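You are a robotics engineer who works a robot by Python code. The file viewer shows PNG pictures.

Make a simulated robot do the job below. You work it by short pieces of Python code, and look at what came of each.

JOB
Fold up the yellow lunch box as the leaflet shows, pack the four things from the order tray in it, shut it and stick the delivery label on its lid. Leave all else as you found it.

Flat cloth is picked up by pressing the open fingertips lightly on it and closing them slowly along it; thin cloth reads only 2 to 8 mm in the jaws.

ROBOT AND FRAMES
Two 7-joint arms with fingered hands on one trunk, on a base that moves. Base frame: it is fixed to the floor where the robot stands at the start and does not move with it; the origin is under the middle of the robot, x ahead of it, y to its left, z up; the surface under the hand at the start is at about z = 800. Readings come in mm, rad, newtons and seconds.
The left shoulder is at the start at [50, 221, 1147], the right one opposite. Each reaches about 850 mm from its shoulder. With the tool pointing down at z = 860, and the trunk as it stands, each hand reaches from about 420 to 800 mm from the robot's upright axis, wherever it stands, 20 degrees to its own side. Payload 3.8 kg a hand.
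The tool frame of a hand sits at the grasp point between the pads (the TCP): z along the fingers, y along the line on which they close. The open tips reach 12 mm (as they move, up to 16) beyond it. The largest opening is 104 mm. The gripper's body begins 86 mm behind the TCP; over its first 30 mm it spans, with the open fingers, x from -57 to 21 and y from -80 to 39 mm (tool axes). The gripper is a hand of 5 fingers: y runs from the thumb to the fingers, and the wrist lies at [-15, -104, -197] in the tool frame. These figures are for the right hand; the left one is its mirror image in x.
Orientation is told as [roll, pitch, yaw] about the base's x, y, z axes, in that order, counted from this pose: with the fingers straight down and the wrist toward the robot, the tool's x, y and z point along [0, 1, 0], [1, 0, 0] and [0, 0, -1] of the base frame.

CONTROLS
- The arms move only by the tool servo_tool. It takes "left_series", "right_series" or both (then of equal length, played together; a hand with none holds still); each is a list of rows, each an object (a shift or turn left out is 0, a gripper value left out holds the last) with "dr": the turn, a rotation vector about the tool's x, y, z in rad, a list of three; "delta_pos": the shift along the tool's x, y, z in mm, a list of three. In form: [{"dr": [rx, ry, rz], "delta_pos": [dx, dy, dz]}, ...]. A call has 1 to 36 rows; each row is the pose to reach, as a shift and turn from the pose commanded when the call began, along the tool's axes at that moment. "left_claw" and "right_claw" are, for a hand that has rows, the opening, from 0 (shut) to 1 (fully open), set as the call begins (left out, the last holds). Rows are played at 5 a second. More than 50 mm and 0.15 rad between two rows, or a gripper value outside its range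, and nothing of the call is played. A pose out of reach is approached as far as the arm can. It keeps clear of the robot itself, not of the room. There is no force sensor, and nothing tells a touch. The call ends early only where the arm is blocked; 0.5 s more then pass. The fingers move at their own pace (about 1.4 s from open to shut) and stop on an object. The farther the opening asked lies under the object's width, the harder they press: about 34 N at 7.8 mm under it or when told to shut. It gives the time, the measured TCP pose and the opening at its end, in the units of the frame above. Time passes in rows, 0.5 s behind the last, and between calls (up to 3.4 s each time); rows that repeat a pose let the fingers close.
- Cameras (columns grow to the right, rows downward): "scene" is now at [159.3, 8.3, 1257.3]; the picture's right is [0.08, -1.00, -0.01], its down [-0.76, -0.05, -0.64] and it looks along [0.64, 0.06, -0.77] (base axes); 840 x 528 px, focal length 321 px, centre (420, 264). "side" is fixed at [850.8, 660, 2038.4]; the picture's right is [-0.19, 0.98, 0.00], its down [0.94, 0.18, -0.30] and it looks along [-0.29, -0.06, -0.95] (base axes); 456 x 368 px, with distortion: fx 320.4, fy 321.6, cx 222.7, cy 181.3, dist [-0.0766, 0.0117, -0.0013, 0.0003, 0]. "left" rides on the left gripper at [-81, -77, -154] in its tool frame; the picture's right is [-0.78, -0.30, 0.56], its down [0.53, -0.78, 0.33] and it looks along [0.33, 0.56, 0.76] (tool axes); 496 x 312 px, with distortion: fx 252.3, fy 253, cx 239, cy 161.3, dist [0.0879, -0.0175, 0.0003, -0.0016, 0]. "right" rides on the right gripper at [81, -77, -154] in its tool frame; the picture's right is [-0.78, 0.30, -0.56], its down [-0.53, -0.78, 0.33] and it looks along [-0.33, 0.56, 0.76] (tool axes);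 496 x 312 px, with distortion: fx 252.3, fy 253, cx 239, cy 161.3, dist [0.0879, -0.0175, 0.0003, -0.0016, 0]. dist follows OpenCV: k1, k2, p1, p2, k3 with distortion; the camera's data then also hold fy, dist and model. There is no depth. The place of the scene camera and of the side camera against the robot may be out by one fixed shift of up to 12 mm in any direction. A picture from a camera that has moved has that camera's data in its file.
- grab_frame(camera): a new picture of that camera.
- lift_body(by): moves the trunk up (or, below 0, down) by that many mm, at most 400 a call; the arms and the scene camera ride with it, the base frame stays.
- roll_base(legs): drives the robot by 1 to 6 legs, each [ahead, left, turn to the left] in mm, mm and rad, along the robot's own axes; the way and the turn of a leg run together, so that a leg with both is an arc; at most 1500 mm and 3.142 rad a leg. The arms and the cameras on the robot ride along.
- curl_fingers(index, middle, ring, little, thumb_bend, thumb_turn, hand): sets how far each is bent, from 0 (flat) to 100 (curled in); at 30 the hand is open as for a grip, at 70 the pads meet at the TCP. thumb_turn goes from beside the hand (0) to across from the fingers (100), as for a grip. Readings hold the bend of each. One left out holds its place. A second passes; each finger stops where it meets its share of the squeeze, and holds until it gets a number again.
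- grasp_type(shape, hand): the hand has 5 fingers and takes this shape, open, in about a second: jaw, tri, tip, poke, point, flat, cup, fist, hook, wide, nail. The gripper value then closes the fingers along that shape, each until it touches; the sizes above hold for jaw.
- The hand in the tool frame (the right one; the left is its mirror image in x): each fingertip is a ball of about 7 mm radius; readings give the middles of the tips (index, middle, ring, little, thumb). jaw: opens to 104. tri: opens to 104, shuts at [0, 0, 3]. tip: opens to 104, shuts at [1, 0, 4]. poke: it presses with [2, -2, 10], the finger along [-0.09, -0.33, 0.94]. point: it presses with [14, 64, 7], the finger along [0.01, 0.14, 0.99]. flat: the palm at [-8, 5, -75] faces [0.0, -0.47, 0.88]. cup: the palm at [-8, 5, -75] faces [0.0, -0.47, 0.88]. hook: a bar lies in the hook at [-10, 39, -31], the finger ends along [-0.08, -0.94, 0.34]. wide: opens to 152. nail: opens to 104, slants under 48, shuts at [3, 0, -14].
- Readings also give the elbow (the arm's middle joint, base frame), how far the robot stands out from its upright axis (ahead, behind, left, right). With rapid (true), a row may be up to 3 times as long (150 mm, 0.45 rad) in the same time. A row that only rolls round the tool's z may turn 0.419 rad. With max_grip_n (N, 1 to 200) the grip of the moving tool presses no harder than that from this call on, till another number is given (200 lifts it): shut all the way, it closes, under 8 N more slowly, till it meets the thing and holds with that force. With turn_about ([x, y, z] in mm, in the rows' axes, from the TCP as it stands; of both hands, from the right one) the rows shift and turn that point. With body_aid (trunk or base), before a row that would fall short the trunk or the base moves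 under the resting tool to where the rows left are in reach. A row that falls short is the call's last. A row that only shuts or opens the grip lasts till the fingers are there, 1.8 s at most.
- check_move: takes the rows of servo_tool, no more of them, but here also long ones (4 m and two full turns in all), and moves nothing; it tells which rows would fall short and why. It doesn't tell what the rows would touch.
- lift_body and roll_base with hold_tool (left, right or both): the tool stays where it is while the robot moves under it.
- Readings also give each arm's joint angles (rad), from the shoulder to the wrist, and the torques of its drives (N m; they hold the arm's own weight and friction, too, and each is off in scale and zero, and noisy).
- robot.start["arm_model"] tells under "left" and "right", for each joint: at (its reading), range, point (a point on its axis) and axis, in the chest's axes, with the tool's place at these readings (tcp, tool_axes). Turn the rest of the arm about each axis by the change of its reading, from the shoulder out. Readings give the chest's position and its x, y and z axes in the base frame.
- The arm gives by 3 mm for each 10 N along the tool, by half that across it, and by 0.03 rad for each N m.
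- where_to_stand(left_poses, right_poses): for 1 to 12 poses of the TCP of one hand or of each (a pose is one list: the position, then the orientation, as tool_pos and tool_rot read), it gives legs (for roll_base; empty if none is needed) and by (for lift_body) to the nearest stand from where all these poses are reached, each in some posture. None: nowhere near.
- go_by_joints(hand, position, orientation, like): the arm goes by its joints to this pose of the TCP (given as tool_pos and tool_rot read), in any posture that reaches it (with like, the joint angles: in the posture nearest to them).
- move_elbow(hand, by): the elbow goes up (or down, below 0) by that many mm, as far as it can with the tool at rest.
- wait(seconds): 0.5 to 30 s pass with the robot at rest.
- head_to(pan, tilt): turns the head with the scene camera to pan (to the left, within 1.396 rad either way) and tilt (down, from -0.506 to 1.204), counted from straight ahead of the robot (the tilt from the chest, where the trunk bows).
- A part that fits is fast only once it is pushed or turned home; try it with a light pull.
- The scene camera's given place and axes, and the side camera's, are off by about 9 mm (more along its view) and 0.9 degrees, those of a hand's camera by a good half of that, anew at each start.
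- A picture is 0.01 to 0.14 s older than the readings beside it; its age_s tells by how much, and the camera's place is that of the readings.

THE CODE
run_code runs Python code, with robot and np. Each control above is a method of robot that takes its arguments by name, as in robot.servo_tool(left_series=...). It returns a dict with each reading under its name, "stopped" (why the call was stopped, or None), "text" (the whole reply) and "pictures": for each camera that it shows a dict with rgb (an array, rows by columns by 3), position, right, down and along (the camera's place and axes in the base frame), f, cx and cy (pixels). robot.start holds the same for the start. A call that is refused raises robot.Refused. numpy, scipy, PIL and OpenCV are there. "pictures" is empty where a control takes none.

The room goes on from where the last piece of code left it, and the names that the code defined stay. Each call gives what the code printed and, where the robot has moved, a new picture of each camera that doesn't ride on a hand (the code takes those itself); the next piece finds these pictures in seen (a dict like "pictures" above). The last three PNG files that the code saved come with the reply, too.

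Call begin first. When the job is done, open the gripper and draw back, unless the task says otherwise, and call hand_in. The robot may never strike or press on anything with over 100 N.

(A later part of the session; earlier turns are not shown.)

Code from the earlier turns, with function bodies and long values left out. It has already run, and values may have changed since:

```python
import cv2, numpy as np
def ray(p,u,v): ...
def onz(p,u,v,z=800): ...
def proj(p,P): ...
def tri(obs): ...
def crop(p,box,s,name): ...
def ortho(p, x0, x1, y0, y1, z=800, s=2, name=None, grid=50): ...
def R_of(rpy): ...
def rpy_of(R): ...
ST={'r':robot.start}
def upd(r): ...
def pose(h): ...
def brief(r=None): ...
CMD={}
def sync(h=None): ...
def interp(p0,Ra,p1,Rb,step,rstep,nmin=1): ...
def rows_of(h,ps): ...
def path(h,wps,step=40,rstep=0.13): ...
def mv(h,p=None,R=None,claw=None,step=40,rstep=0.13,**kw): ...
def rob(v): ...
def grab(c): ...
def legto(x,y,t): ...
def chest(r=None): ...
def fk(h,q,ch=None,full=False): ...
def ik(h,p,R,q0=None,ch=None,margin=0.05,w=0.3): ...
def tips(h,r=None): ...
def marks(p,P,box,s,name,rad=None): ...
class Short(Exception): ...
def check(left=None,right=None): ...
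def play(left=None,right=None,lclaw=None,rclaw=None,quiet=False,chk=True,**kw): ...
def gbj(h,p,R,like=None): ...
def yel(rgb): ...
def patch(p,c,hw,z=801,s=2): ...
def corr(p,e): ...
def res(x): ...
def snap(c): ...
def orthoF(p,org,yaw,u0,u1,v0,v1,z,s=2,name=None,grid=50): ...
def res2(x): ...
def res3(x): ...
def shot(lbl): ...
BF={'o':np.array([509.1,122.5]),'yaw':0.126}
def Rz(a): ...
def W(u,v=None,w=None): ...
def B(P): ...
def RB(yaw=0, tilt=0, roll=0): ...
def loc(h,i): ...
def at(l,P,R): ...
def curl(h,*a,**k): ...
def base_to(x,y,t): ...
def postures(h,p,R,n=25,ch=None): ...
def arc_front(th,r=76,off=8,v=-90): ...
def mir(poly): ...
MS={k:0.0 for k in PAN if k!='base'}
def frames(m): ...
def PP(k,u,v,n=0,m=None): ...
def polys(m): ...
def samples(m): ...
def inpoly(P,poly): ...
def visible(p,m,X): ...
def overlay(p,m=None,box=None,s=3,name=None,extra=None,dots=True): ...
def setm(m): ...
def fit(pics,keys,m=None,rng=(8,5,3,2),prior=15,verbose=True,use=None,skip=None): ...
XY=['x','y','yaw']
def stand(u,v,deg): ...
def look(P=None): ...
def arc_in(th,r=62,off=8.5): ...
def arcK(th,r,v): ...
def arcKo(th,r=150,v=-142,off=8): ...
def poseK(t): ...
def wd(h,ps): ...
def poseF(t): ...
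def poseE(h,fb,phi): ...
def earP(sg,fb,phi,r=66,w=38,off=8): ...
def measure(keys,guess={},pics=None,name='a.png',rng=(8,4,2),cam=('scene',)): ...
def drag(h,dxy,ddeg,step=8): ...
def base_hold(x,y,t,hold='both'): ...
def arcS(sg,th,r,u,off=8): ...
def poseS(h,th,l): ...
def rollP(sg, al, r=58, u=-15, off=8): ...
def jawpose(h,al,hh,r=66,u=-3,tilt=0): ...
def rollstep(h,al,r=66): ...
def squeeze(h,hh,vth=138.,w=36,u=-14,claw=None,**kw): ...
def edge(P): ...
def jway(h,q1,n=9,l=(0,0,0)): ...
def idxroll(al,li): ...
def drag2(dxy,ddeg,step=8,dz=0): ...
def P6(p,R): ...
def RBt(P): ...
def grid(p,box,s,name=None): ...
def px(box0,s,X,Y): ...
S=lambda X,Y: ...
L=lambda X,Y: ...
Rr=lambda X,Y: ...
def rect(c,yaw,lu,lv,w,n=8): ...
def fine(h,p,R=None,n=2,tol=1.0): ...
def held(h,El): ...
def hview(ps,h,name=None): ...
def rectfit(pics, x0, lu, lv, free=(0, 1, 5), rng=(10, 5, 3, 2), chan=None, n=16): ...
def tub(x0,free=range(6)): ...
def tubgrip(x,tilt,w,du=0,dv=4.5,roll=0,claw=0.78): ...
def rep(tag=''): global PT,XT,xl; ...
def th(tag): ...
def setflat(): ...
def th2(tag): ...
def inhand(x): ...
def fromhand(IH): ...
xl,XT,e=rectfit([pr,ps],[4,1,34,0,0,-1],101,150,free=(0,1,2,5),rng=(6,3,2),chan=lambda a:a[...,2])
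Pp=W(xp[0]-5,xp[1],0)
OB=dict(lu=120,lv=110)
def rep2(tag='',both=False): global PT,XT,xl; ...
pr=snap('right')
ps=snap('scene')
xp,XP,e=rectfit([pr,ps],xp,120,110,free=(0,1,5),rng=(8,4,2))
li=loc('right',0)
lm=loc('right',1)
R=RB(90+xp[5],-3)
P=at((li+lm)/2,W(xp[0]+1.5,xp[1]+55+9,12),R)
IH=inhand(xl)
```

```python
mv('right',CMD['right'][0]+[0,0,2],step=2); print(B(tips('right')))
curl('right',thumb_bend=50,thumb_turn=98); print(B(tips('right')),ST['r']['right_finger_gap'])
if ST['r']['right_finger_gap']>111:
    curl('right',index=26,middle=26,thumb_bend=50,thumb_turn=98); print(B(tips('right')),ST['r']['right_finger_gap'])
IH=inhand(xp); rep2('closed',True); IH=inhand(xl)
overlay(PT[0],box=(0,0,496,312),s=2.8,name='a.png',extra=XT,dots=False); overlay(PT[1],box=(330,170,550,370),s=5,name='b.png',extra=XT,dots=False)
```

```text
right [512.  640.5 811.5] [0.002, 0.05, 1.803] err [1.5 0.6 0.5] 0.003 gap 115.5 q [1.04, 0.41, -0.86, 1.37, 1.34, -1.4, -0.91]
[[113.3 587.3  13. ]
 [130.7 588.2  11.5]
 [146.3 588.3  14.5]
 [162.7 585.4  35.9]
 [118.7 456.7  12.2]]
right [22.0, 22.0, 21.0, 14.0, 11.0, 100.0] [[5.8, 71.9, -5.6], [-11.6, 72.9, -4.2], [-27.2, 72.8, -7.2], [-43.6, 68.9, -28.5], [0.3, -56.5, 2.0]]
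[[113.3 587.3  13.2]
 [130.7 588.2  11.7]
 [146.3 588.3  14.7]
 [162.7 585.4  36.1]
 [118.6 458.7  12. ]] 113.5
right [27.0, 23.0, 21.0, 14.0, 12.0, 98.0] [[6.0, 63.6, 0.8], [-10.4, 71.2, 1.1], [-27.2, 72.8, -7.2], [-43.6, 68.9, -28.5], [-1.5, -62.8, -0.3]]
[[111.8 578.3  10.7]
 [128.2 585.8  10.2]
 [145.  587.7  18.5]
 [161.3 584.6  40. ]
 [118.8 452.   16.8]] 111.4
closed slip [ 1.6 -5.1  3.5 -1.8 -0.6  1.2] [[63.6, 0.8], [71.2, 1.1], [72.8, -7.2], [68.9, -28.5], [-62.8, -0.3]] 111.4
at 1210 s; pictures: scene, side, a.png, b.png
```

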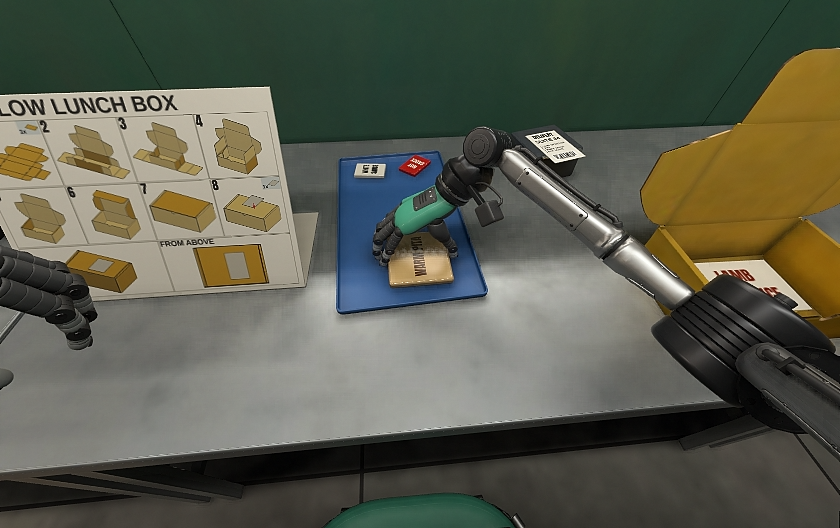

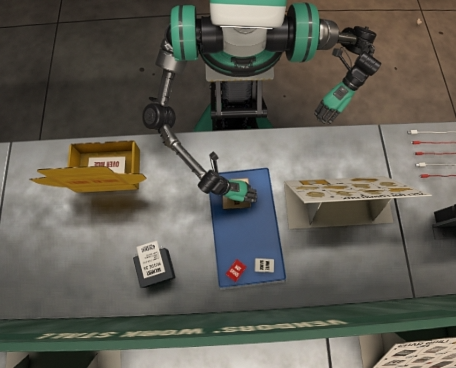

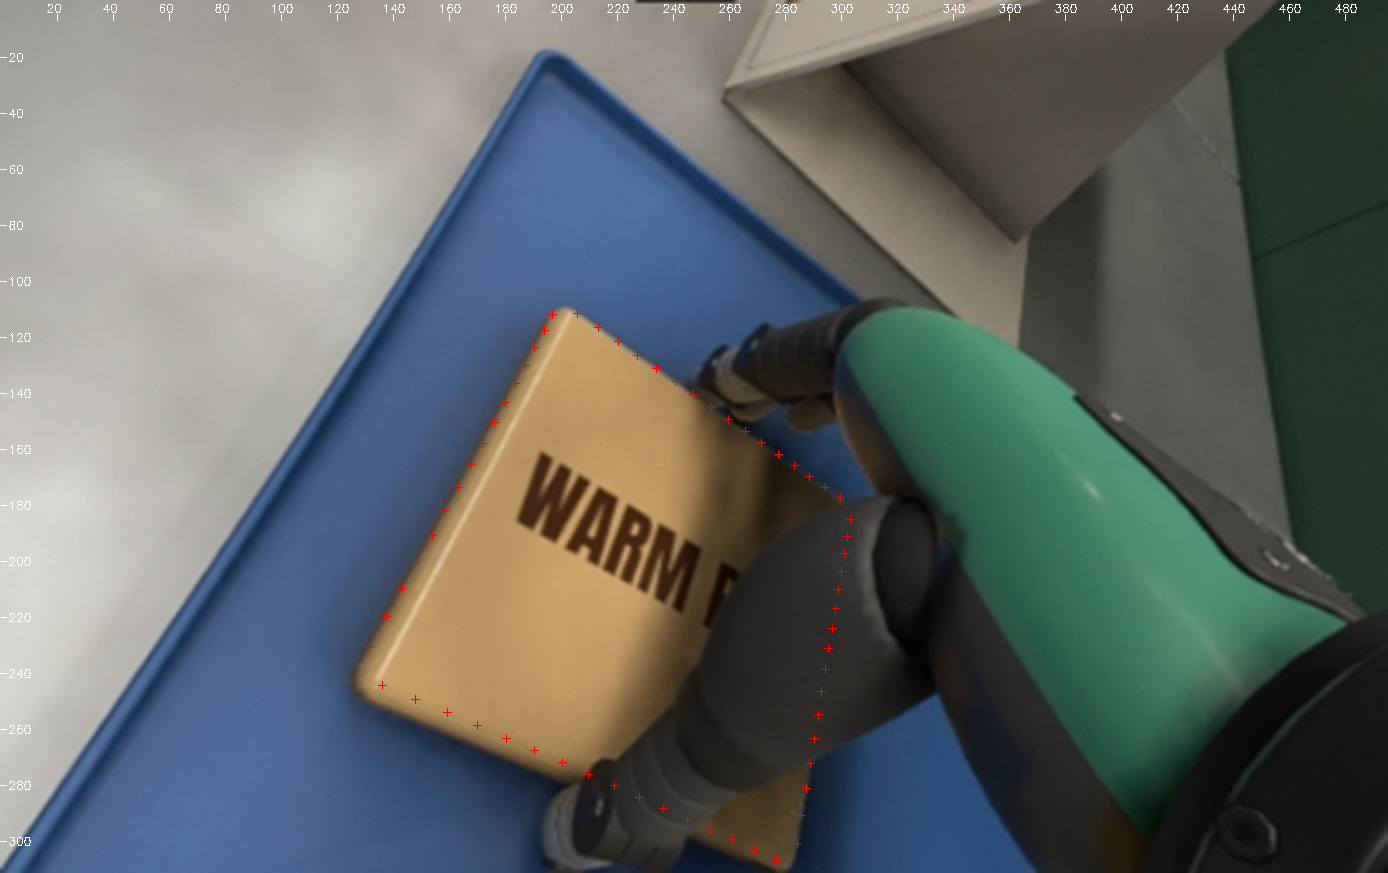

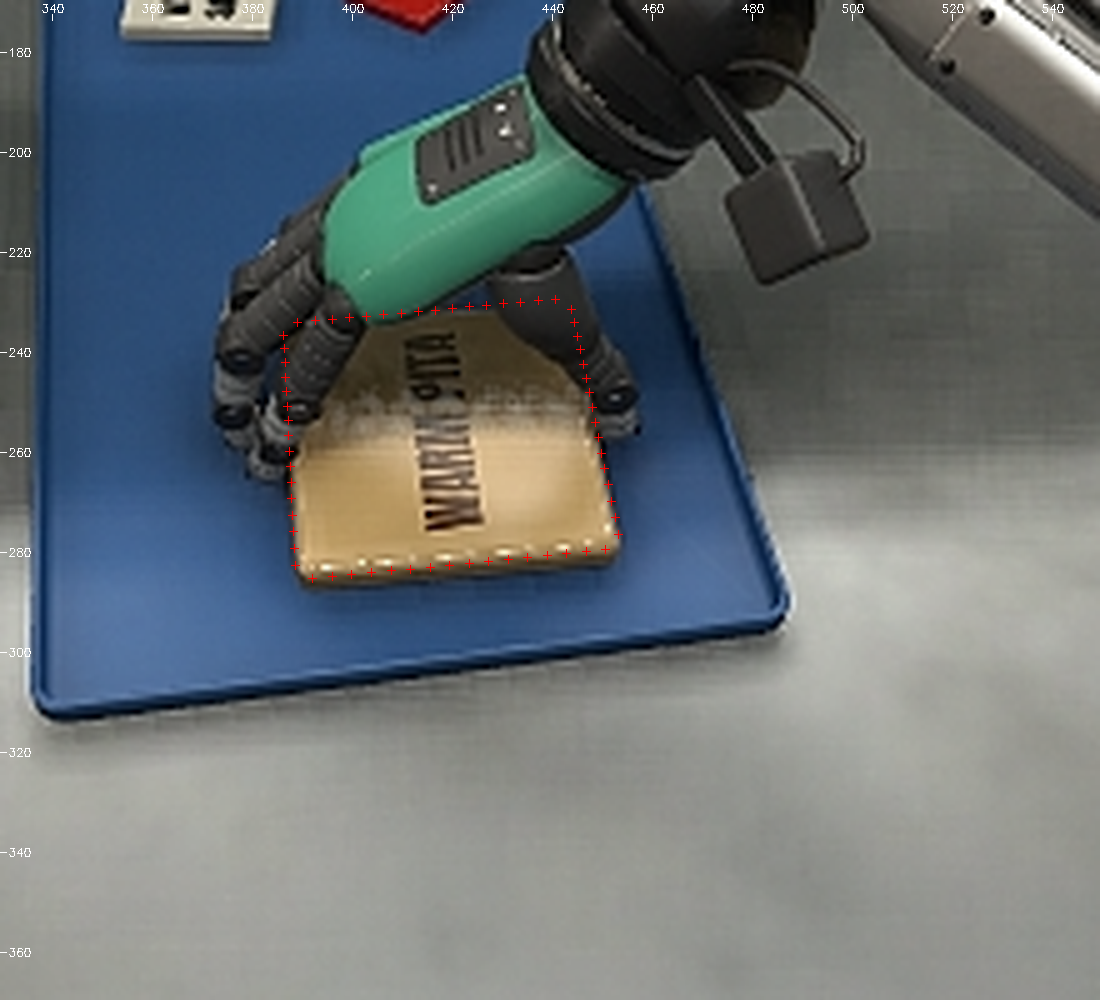

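```python
mv('right',CMD['right'][0]+[0,0,3],step=2,quiet=True)
play(right=[CMD['right']]*8,rclaw=0.84)
mv('right',CMD['right'][0]+[0,0,25],step=8,quiet=True)
pr=snap('right'); ps=snap('scene'); xp,XP,e=rectfit([pr,ps],xp,120,110,free=(0,1,5),rng=(10,5,3,2)); print('pita',xp,e)
Pp=W(xp[0]-3,xp[1],0); R=RB(90+xp[5])
mv('right',Pp+[0,0,30],R,claw=0.81,step=6,quiet=True); fine('right',Pp+[0,0,30])
mv('right',CMD['right'][0]-[0,0,15],step=5,quiet=True); mv('right',CMD['right'][0]-[0,0,6.5],step=2); print(B(tips('right'))[:,2])
play(right=[CMD['right']]*9,rclaw=0.6,max_grip_n=14); print(B(tips('right')))
curl('right',little=34); print(ST['r']['right_finger_gap'])
IH=inhand(xp); rep2('closed',True); IH=inhand(xl)
mv('right',CMD['right'][0]+[0,0,14],step=3); rep2('up',True)
for i in range(4):
    upd(robot.wait(seconds=4)); rep2('wait',True)
overlay(PT[0],box=(0,0,496,312),s=2.8,name='a.png',extra=XT,dots=False); overlay(PT[1],box=(330,170,550,370),s=5,name='b.png',extra=XT,dots=False)
```

```text
right [510.5 639.3 814.9] [-0.001, 0.054, 1.803] err [-0.  -0.6  0.9] 0.002 gap 127.3 q [1.06, 0.42, -0.88, 1.38, 1.35, -1.39, -0.9]
pita [120.7 515.3  12.7   0.    0.    1.1] 0.25254424533996817
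fine [ 0.5 -0.2  0.1]
right [510.5 640.  809.7] [-0.005, -0.001, 1.822] err [-0.3 -0.3  0.7] 0.005 gap 122.6 q [1.03, 0.42, -0.85, 1.36, 1.39, -1.37, -0.96]
[12.  11.7 15.4 36.3 11.5]
right [511.  639.6 812.1] [-0.008, -0.006, 1.822] err [ 0.2 -0.7  3.1] 0.010 gap 101.0 q [1.03, 0.42, -0.85, 1.37, 1.39, -1.37, -0.96]
[[111.  576.5  11.2]
 [127.4 577.1  10.9]
 [143.8 576.7  11.9]
 [160.  570.3  29.9]
 [119.1 453.3  10.4]]
right [26.0, 28.0, 29.0, 35.0, 36.0, 97.0] [[6.0, 64.3, -0.5], [-10.5, 62.6, 2.7], [-27.1, 61.6, 0.3], [-43.3, 52.9, -17.2], [0.3, -59.1, 1.9]]
109.0
closed slip [-1.7 -1.   3.7  0.3 -0.4 -0.3] [[64.3, -0.5], [62.6, 2.7], [61.6, 0.3], [52.9, -17.2], [-59.1, 1.9]] 109.0
right [511.7 638.6 822.6] [-0.005, 0.0, 1.824] err [ 0.9 -1.7 -0.4] 0.005 gap 108.5 q [1.04, 0.43, -0.84, 1.38, 1.39, -1.39, -0.94]
up slip [ 2.2  2.9 -5.5  4.9  3.1  0.6] [[64.4, 0.0], [62.6, 2.7], [61.8, 0.1], [52.9, -17.2], [-59.1, 1.9]] 108.5
wait slip [ 2.   2.   0.1  1.2 -0.1 -0.2] [[64.4, 0.0], [62.6, 2.7], [61.8, 0.1], [52.9, -17.2], [-59.1, 1.9]] 108.5
wait slip [ 2.2  2.9 -4.8  4.3  2.8  0.4] [[64.4, 0.0], [62.6, 2.7], [61.8, 0.1], [52.9, -17.2], [-59.1, 1.9]] 108.5
wait slip [ 2.   2.1 -0.   1.2 -0.1 -0.2] [[64.4, 0.0], [62.6, 2.7], [61.8, 0.1], [52.9, -17.2], [-59.1, 1.9]] 108.5
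wait slip [ 2.   2.1  0.2  1.4 -0.3 -0.2] [[64.4, 0.0], [62.6, 2.7], [61.8, 0.1], [52.9, -17.2], [-59.1, 1.9]] 108.5
at 1238 s; pictures: scene, side, a.png, b.png
```

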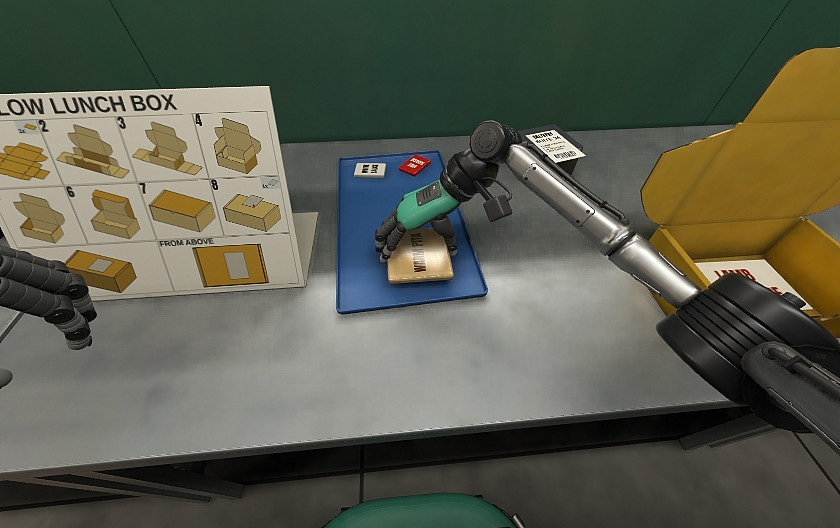

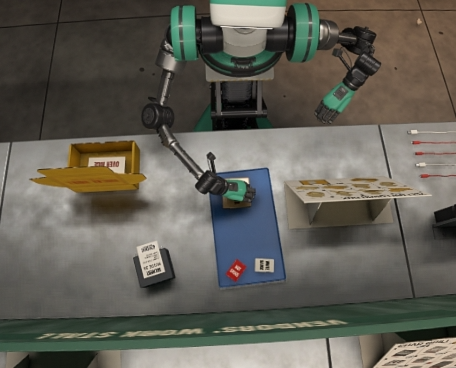

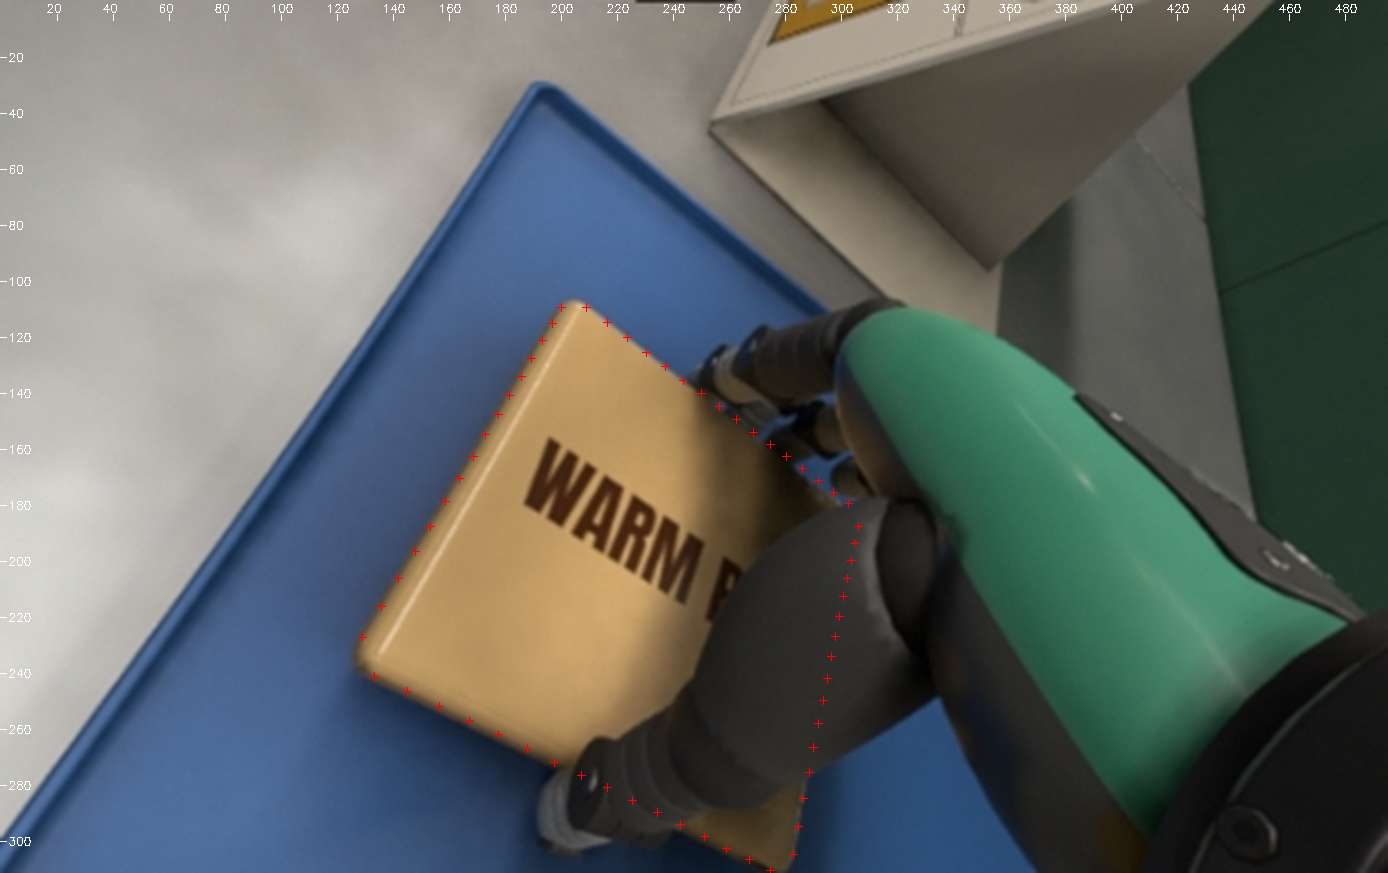

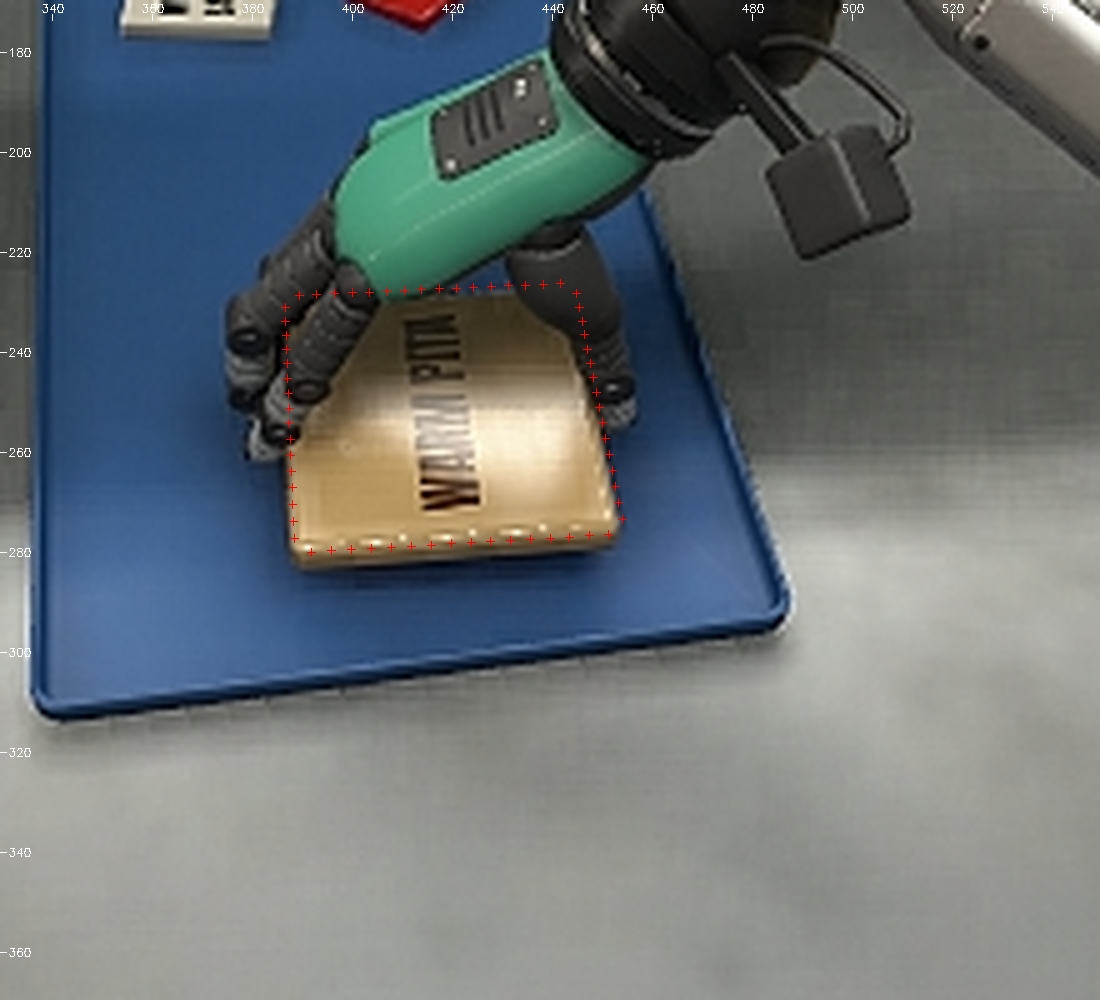

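```python
R=RB(90)
play(right=path('right',[(W(110,510,33),R),(W(10,430,33),R),(W(0,300,30),R)],step=16)); rep2('carry'); print(B(ST['r']['right_elbow']))
look(W(0,100,50))
base_hold(*W(-470,300,0)[:2],BF['yaw'],hold='right'); rep2('base'); print(B(ST['r']['right_elbow']),B(pose('right')[0]))
look(W(0,40,50)); ps=snap('scene'); m=fit([ps],XY,dict(MS),rng=(6,3,2)); overlay(ps,m,name='a.png')
wp=[(W(0,290,112),R),(W(5,150,115),R),(W(9,2,112),R)]
print(check(right=path('right',wp+[(W(9,2,42),R)],step=30)),wd('right',wp))
```

```text
right [446.5 402.2 831.3] [0.002, -0.001, 1.805] err [ 0.6 -1.4  0.8] 0.002 gap 108.4 q [0.56, 1.16, -0.5, 1.86, 1.78, -1.35, -1.16]
carry slip [ 1.5  1.1 -0.1  1.7  0.3 -0.1] [[64.4, 0.0], [62.6, 2.7], [61.8, 0.1], [52.9, -17.2], [-59.1, 1.9]] 108.4
[-290.9   72.3  220.7]
base [-8.3, 299.8, 0.248] None
base slip [ 0.8  4.  -1.5  1.6 -0.  -0.3] [[64.4, 0.0], [62.6, 2.7], [61.8, 0.1], [52.9, -17.2], [-59.1, 1.9]] 108.1
[-206.1  -37.8  153.8] [ -0.2 298.4  30.3]
{'x': 515.6, 'y': 112.0, 'yaw': 13.6} med 0.35
(True, 'every row is in reach') [436, 429, 469]
at 1251 s; pictures: scene, side, a.png
```

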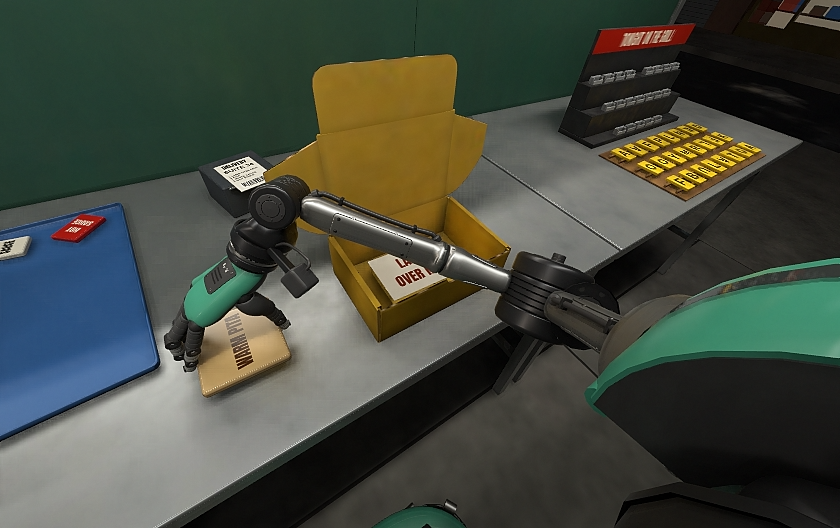

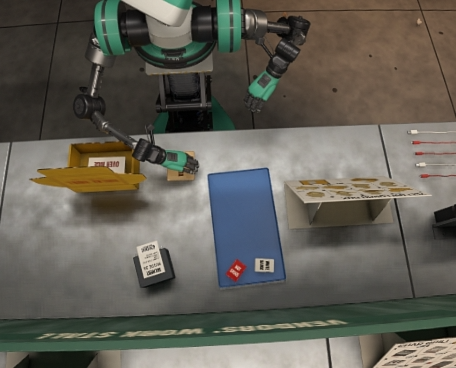

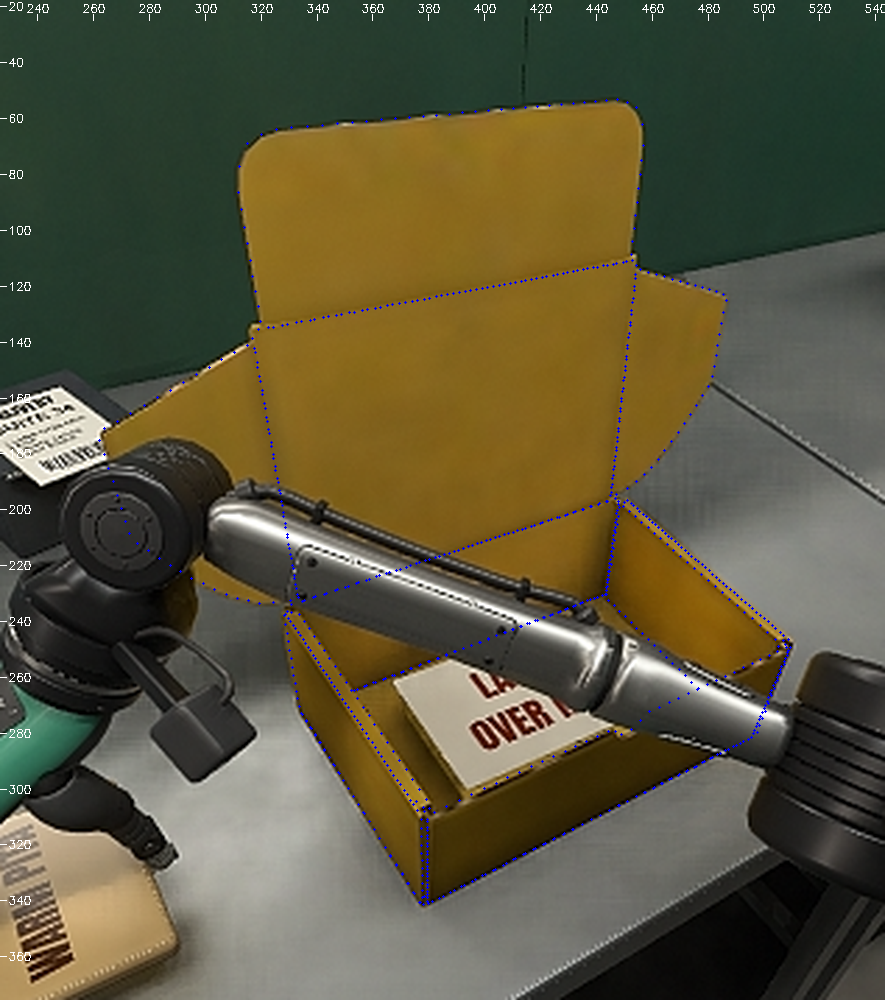

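```python
play(right=path('right',wp,step=18)); print(fromhand(IH),ST['r']['right_finger_gap'])
play(right=path('right',[(W(9,2,56),R)],step=12),quiet=True); fine('right',W(9,2,56)); mv('right',CMD['right'][0]-[0,0,14.5],step=3); print(fromhand(IH),B(tips('right')))
pr=snap('right'); overlay(pr,box=(0,0,496,312),s=2.8,name='b.png')
play(right=[CMD['right']]*7,rclaw=0.85)
play(right=path('right',[CMD['right'][0]+[0,0,90]],step=12))
pr=snap('right'); overlay(pr,box=(0,0,496,312),s=2.8,name='a.png',extra=rect((13,3),0,120,110,44))
```

```text
right [524.2 117.  913.4] [-0.004, -0.003, 1.808] err [0.7 1.3 0.9] 0.006 gap 108.0 q [0.82, 1.06, -0.43, 1.63, 1.79, -1.64, -1.17]
[ 10.8   2.5 116.5   0.   -0.1  -0.2] 108.0
fine [-0.  -0.3  0. ]
right [523.6 116.8 843.8] [-0.002, -0.001, 1.806] err [-1.   2.9  1.6] 0.003 gap 108.0 q [0.7, 1.03, -0.45, 1.59, 1.73, -1.53, -1.28]
[10.2  2.5 46.9 -0.1 -0.  -0.3] [[  3.3  67.4  43.4]
 [ 19.7  65.6  40.7]
 [ 35.8  64.9  43.3]
 [ 52.5  56.   60.6]
 [  9.1 -55.8  42.4]]
right [523.8 116.8 843.6] [-0.002, -0.001, 1.808] err [-0.8  2.9  1.4] 0.005 gap 130.0 q [0.7, 1.03, -0.45, 1.58, 1.73, -1.53, -1.28]
right [524.1 113.7 931.3] [-0.004, -0.001, 1.808] err [-0.5 -0.2 -0.9] 0.006 gap 130.0 q [0.85, 1.05, -0.41, 1.63, 1.79, -1.69, -1.15]
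at 1264 s; pictures: scene, side, b.png, a.png
```

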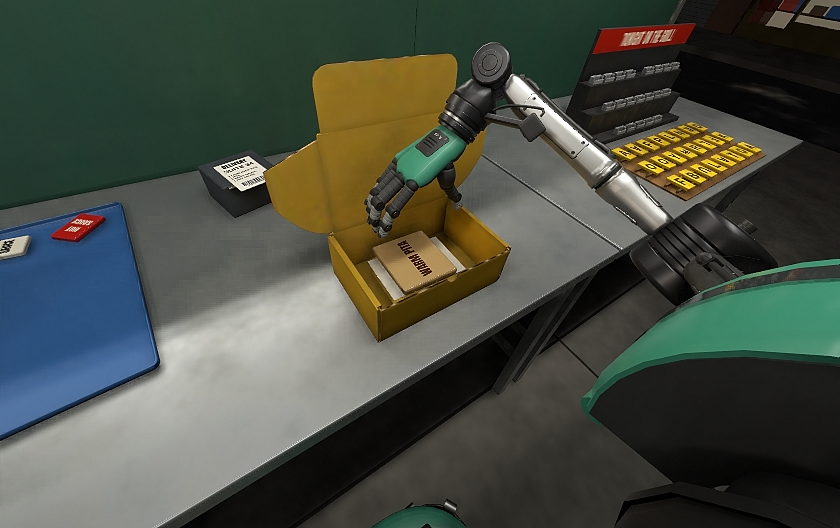

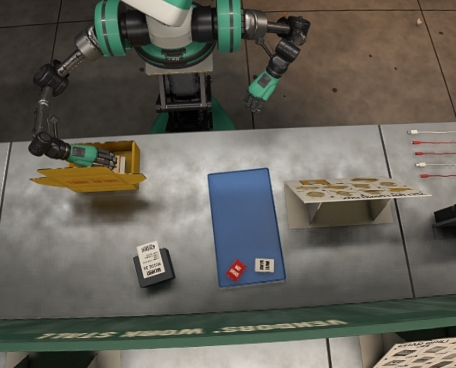

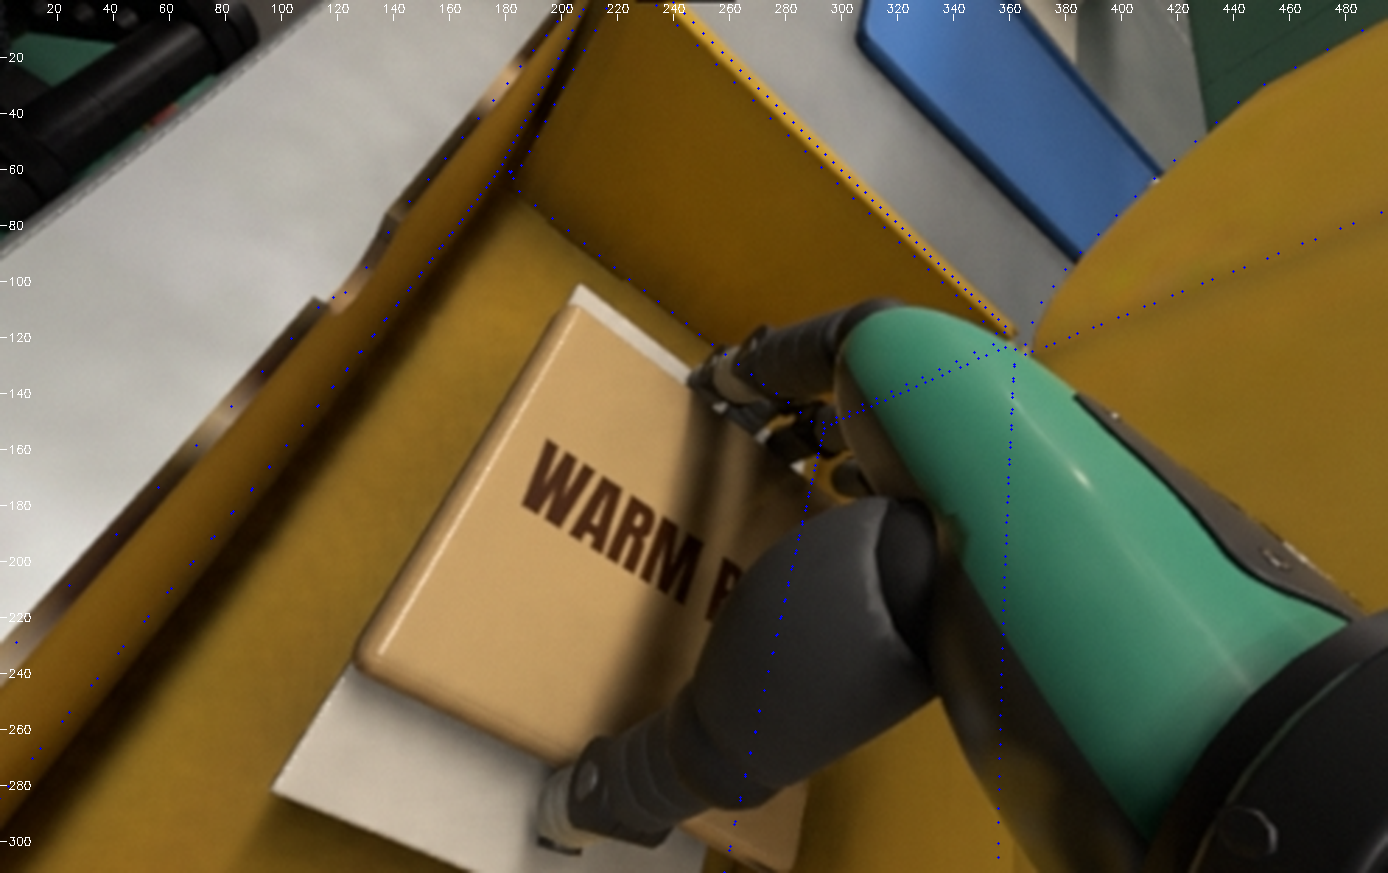

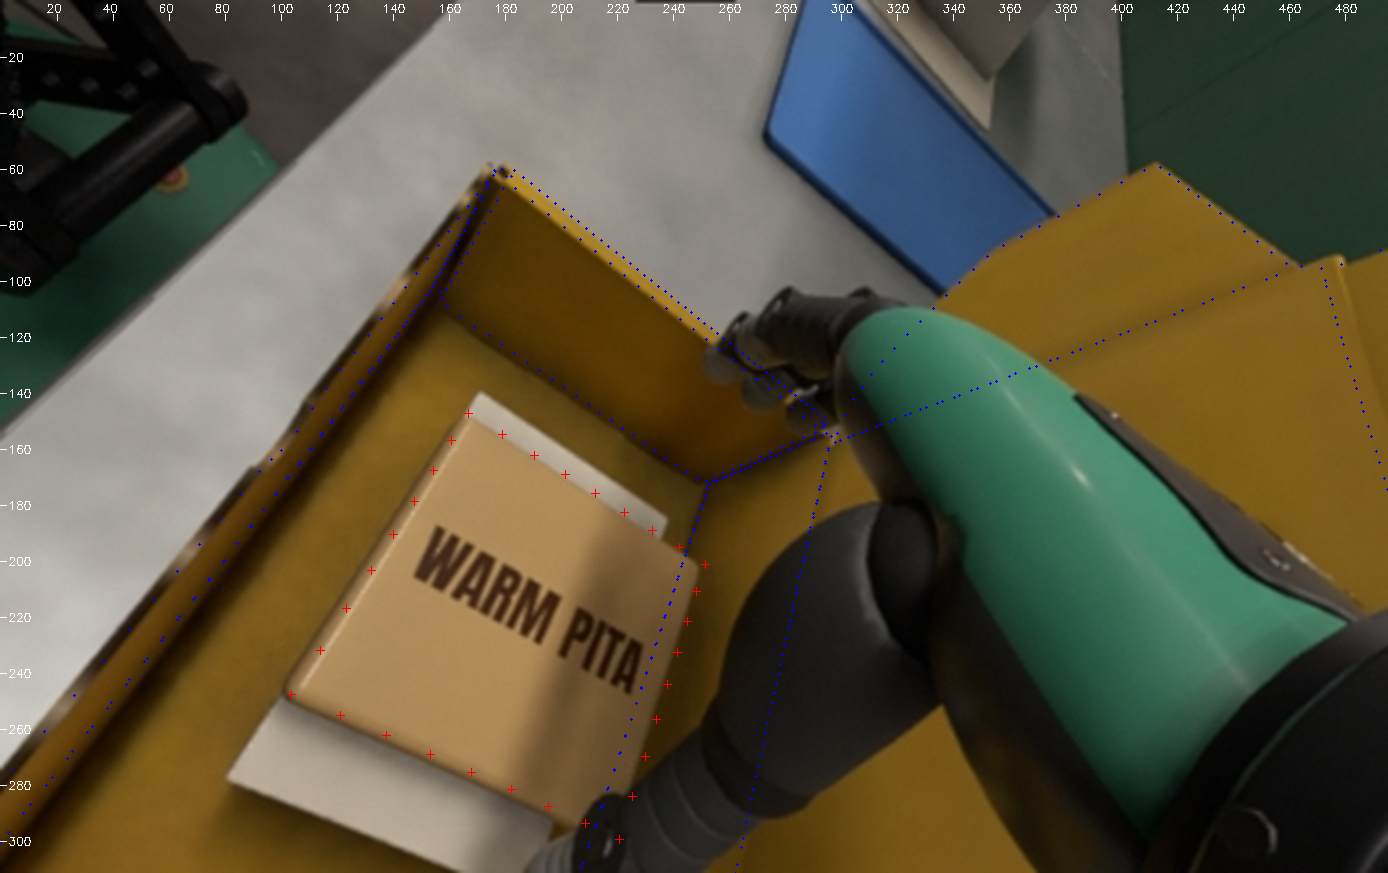

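```python
play(right=path('right',[(W(-10,60,170),RB(80)),(W(-20,260,200),RB(45))],step=30))
upd(robot.grasp_type(shape='jaw',hand='right'))
def shoulder(h): return fk(h,ST['r'][h+'_joint angles'],full=True)[2][1]
def rb(P):
    x,y,t=ST['r']['robot x, y, heading']; return (np.array(P)-[x,y,0])@Rz(t)
print(rb(shoulder('right')),ST['r']['chest axes'][0],ST['r']['trunk travel left (down, up)'])
upd(robot.lift_body(by=-100,hold_tool='both')); sync(); brief()
print(rb(shoulder('right')),ST['r']['chest axes'][0],ST['r']['trunk travel left (down, up)'])
```

```text
right [ 436.5  364.2 1001.1] [-0.001, -0.004, 1.018] err [0.8 4.1 0.6] 0.004 gap 130.0 q [1.17, 0.65, -0.77, 2.16, 1.11, -1.57, 0.41]
[  55.5 -223.2 1131.1] [0.9569, 0.2429, -0.1593] [-210.0, 246.0]
t 1269.7 stopped None base [-8.4, 299.8, 0.247]
  left [206.2, 649.6, 1002.1] [0.003, -0.004, -0.623] gap 35.1 jaw elbow [-70.9, 801.9, 952.2]
  right [435.9, 364.7, 1000.6] [-0.002, -0.005, 1.021] gap 101.4 jaw elbow [419.0, 44.3, 957.4]
[  94.  -222.4 1017.4] [0.9239, 0.2345, -0.3024] [-110.0, 346.0]
at 1270 s; pictures: scene, side
```

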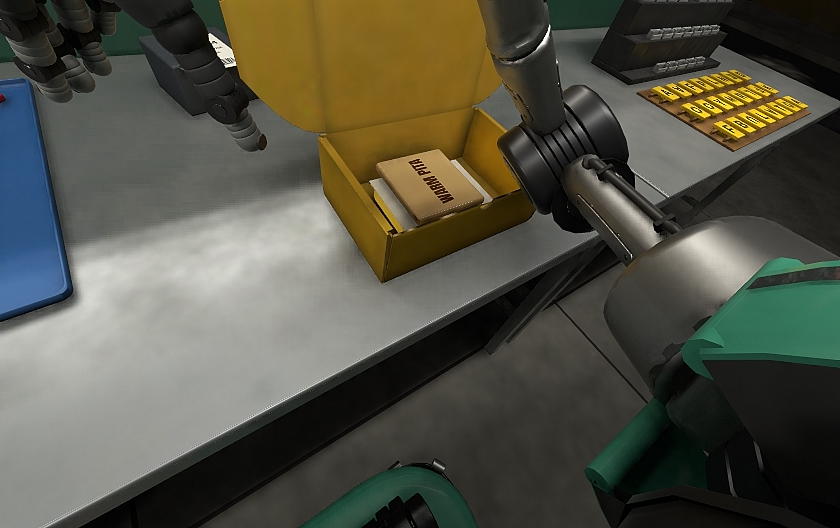

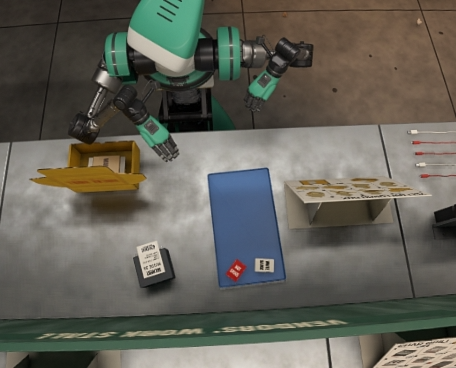

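```python
base_to(*W(-470,660,0)[:2],BF['yaw'])
base_to(*W(-380,660,0)[:2],BF['yaw'])
print(B(np.r_[ST['r']['robot x, y, heading'][:2],0]),edge(ST['r']['robot x, y, heading']))
base_to(*W(-340,660,0)[:2],BF['yaw'])
print(B(np.r_[ST['r']['robot x, y, heading'][:2],0]),edge(ST['r']['robot x, y, heading']),B(ST['r']['right_elbow']),B(pose('right')[0]))
mv('right',W(300,520,110),RB(25),claw=0.6,step=30)
look(W(410,550,0)); ps=snap('scene'); pr=snap('right')
xw,XW,e=rectfit([pr,ps],[403,605,13,0,0,-7],48,70,free=(0,1,2,5),rng=(10,6,3,2)); print('white',xw,e)
xr,XR,e=rectfit([pr,ps],[416,499,13,0,0,48],46,70,free=(0,1,2,5),rng=(10,6,3,2)); print('red',xr,e)
overlay(pr,box=(140,60,380,240),s=5,name='a.png',extra=np.vstack([XW,XR]),dots=False); overlay(ps,box=(360,220,480,310),s=9,name='b.png',extra=np.vstack([XW,XR]),dots=False)
```

```text
base [-90.2, 642.5, 0.234] None
base [-6.6, 662.0, 0.234] None
[-380.6  656.  -800.5] -219.8452
base [30.7, 677.2, 0.229] None
[-340.8  662.1 -800.5] -180.01760000000002 [  7.  304.8 160.7] [103.1 612.9 200.1]
right [688.3 687.2 910.3] [-0.002, 0.003, 0.673] err [ 1.3  0.3 -0.2] 0.005 gap 61.3 q [1.49, 0.61, -0.76, 1.62, 1.03, -1.51, 0.28]
white [398.5 608.1  14.3   0.    0.   -5.7] 0.01314806086196819
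red [412.  502.2  14.4   0.    0.   49.9] 0.31260459101225335
at 1279 s; pictures: scene, side, a.png, b.png
```

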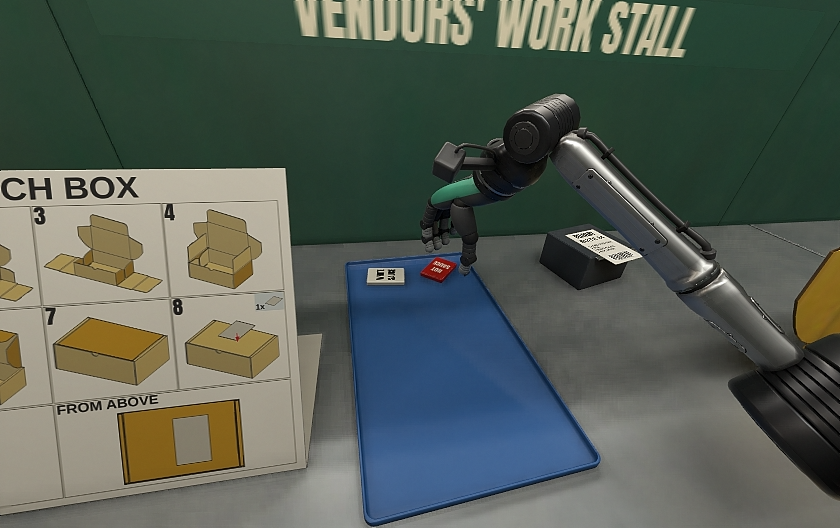

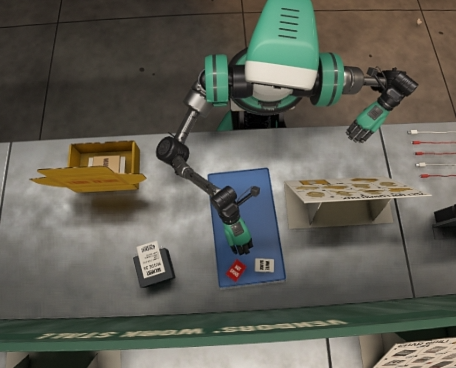

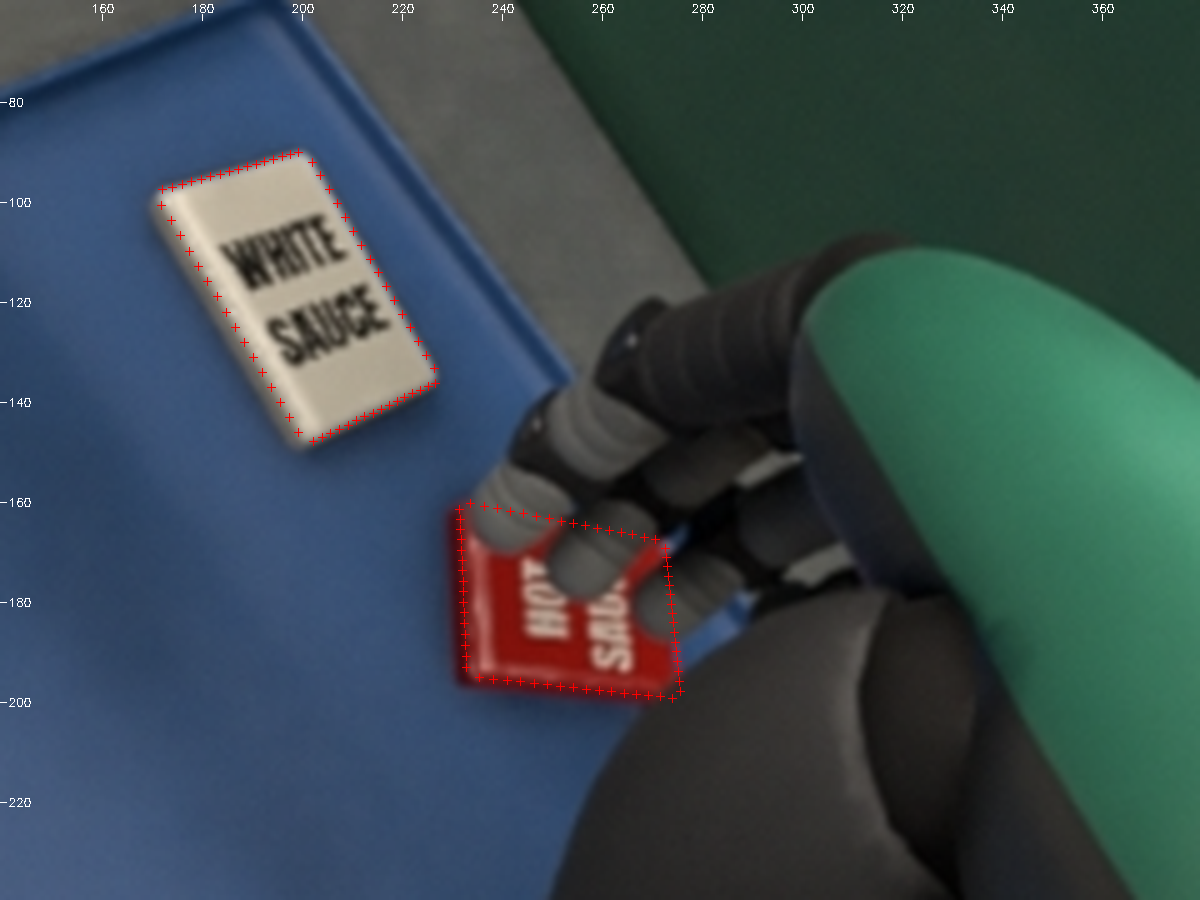

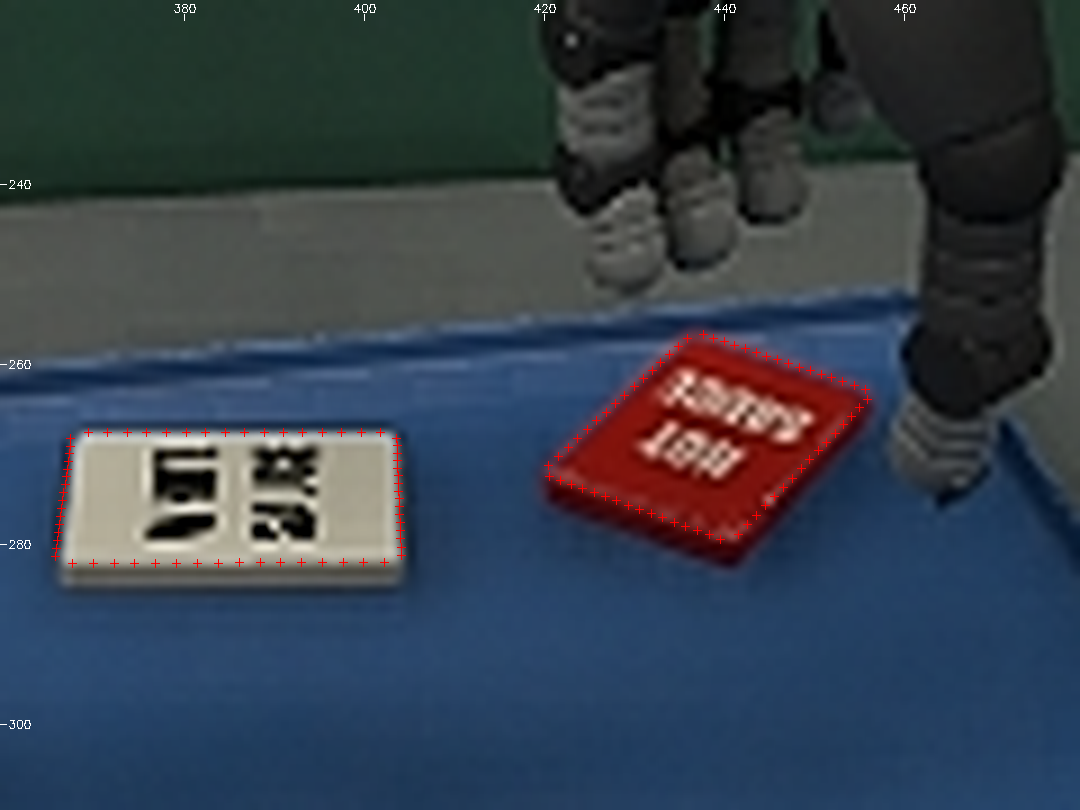

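```python
p_leaf=ps
def packet(x,lu,roll=0):
    global IH,OB
    a=np.radians(x[5]); G=x[:2]+5*np.array([-np.sin(a),np.cos(a)]); R=RB(x[5],0,roll); Pp=W(*G,0)
    wp=[(Pp+[0,0,70],R),(Pp+[0,0,35],R)]; print(wd('right',wp),check(right=path('right',wp+[(Pp+[0,0,12],R)])))
    play(right=path('right',wp,step=20),rclaw=(lu+14)/104,quiet=True); fine('right',Pp+[0,0,35])
    mv('right',CMD['right'][0]-[0,0,15],step=5,quiet=True); mv('right',CMD['right'][0]-[0,0,6.5],step=2); print(B(tips('right')))
    play(right=[CMD['right']]*9,rclaw=0.25,max_grip_n=9); print(B(tips('right')))
    curl('right',little=ST['r']['right_bend'][3]-6); print(ST['r']['right_finger_gap'])
    IH=inhand(x); OB=dict(lu=lu,lv=70)
    mv('right',CMD['right'][0]+[0,0,16],step=4); upd(robot.wait(seconds=2)); print(ST['r']['right_fingertips'],ST['r']['right_finger_gap'])
    x1=fromhand(IH); X=rect(x1[:2],x1[5],lu,70,x1[2])
    overlay(snap('right'),box=(140,100,380,300),s=5,name='a.png',extra=X,dots=False); overlay(snap('scene'),box=(340,210,490,320),s=8,name='b.png',extra=X,dots=False)
packet(xw,48)
```

```text
[570, 568] (True, 'every row is in reach')
fine [-0.2 -0.2 -1.9]
right [763.1 798.  815.1] [-0.001, -0.004, 0.14] err [0.4 0.3 2.2] 0.008 gap 61.3 q [1.56, 0.15, -0.98, 1.03, 0.55, -1.37, 0.78]
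[[437.8 613.1  10.7]
 [436.  595.8  11.7]
 [435.5 580.3  14.8]
 [436.4 563.3  26.8]
 [360.9 614.4  11.4]]
right [762.1 799.2 815.9] [0.001, -0.006, 0.14] err [-0.6  1.5  3. ] 0.009 gap 41.4 q [1.56, 0.15, -0.98, 1.03, 0.55, -1.37, 0.78]
[[426.8 615.8  11.7]
 [425.6 598.7  11.7]
 [423.8 581.9  15.7]
 [418.9 566.8  27.5]
 [368.2 615.1  12.1]]
right [54.0, 54.0, 55.0, 53.0, 55.0, 100.0] [[6.0, 27.1, 3.7], [-10.6, 27.7, 3.9], [-26.9, 27.6, -0.2], [-42.8, 32.0, -12.3], [-0.3, -30.0, 3.0]]
44.0
right [764.2 799.7 829.2] [-0.002, 0.003, 0.14] err [1.5 2.  0.3] 0.008 gap 44.7 q [1.58, 0.14, -0.96, 1.02, 0.56, -1.4, 0.77]
[[6.4, 28.4, 4.2], [-11.3, 29.2, 4.2], [-26.9, 27.6, -0.2], [-42.8, 32.0, -12.3], [-0.3, -30.0, 3.0]] 44.7
at 1291 s; pictures: scene, side, a.png, b.png
```

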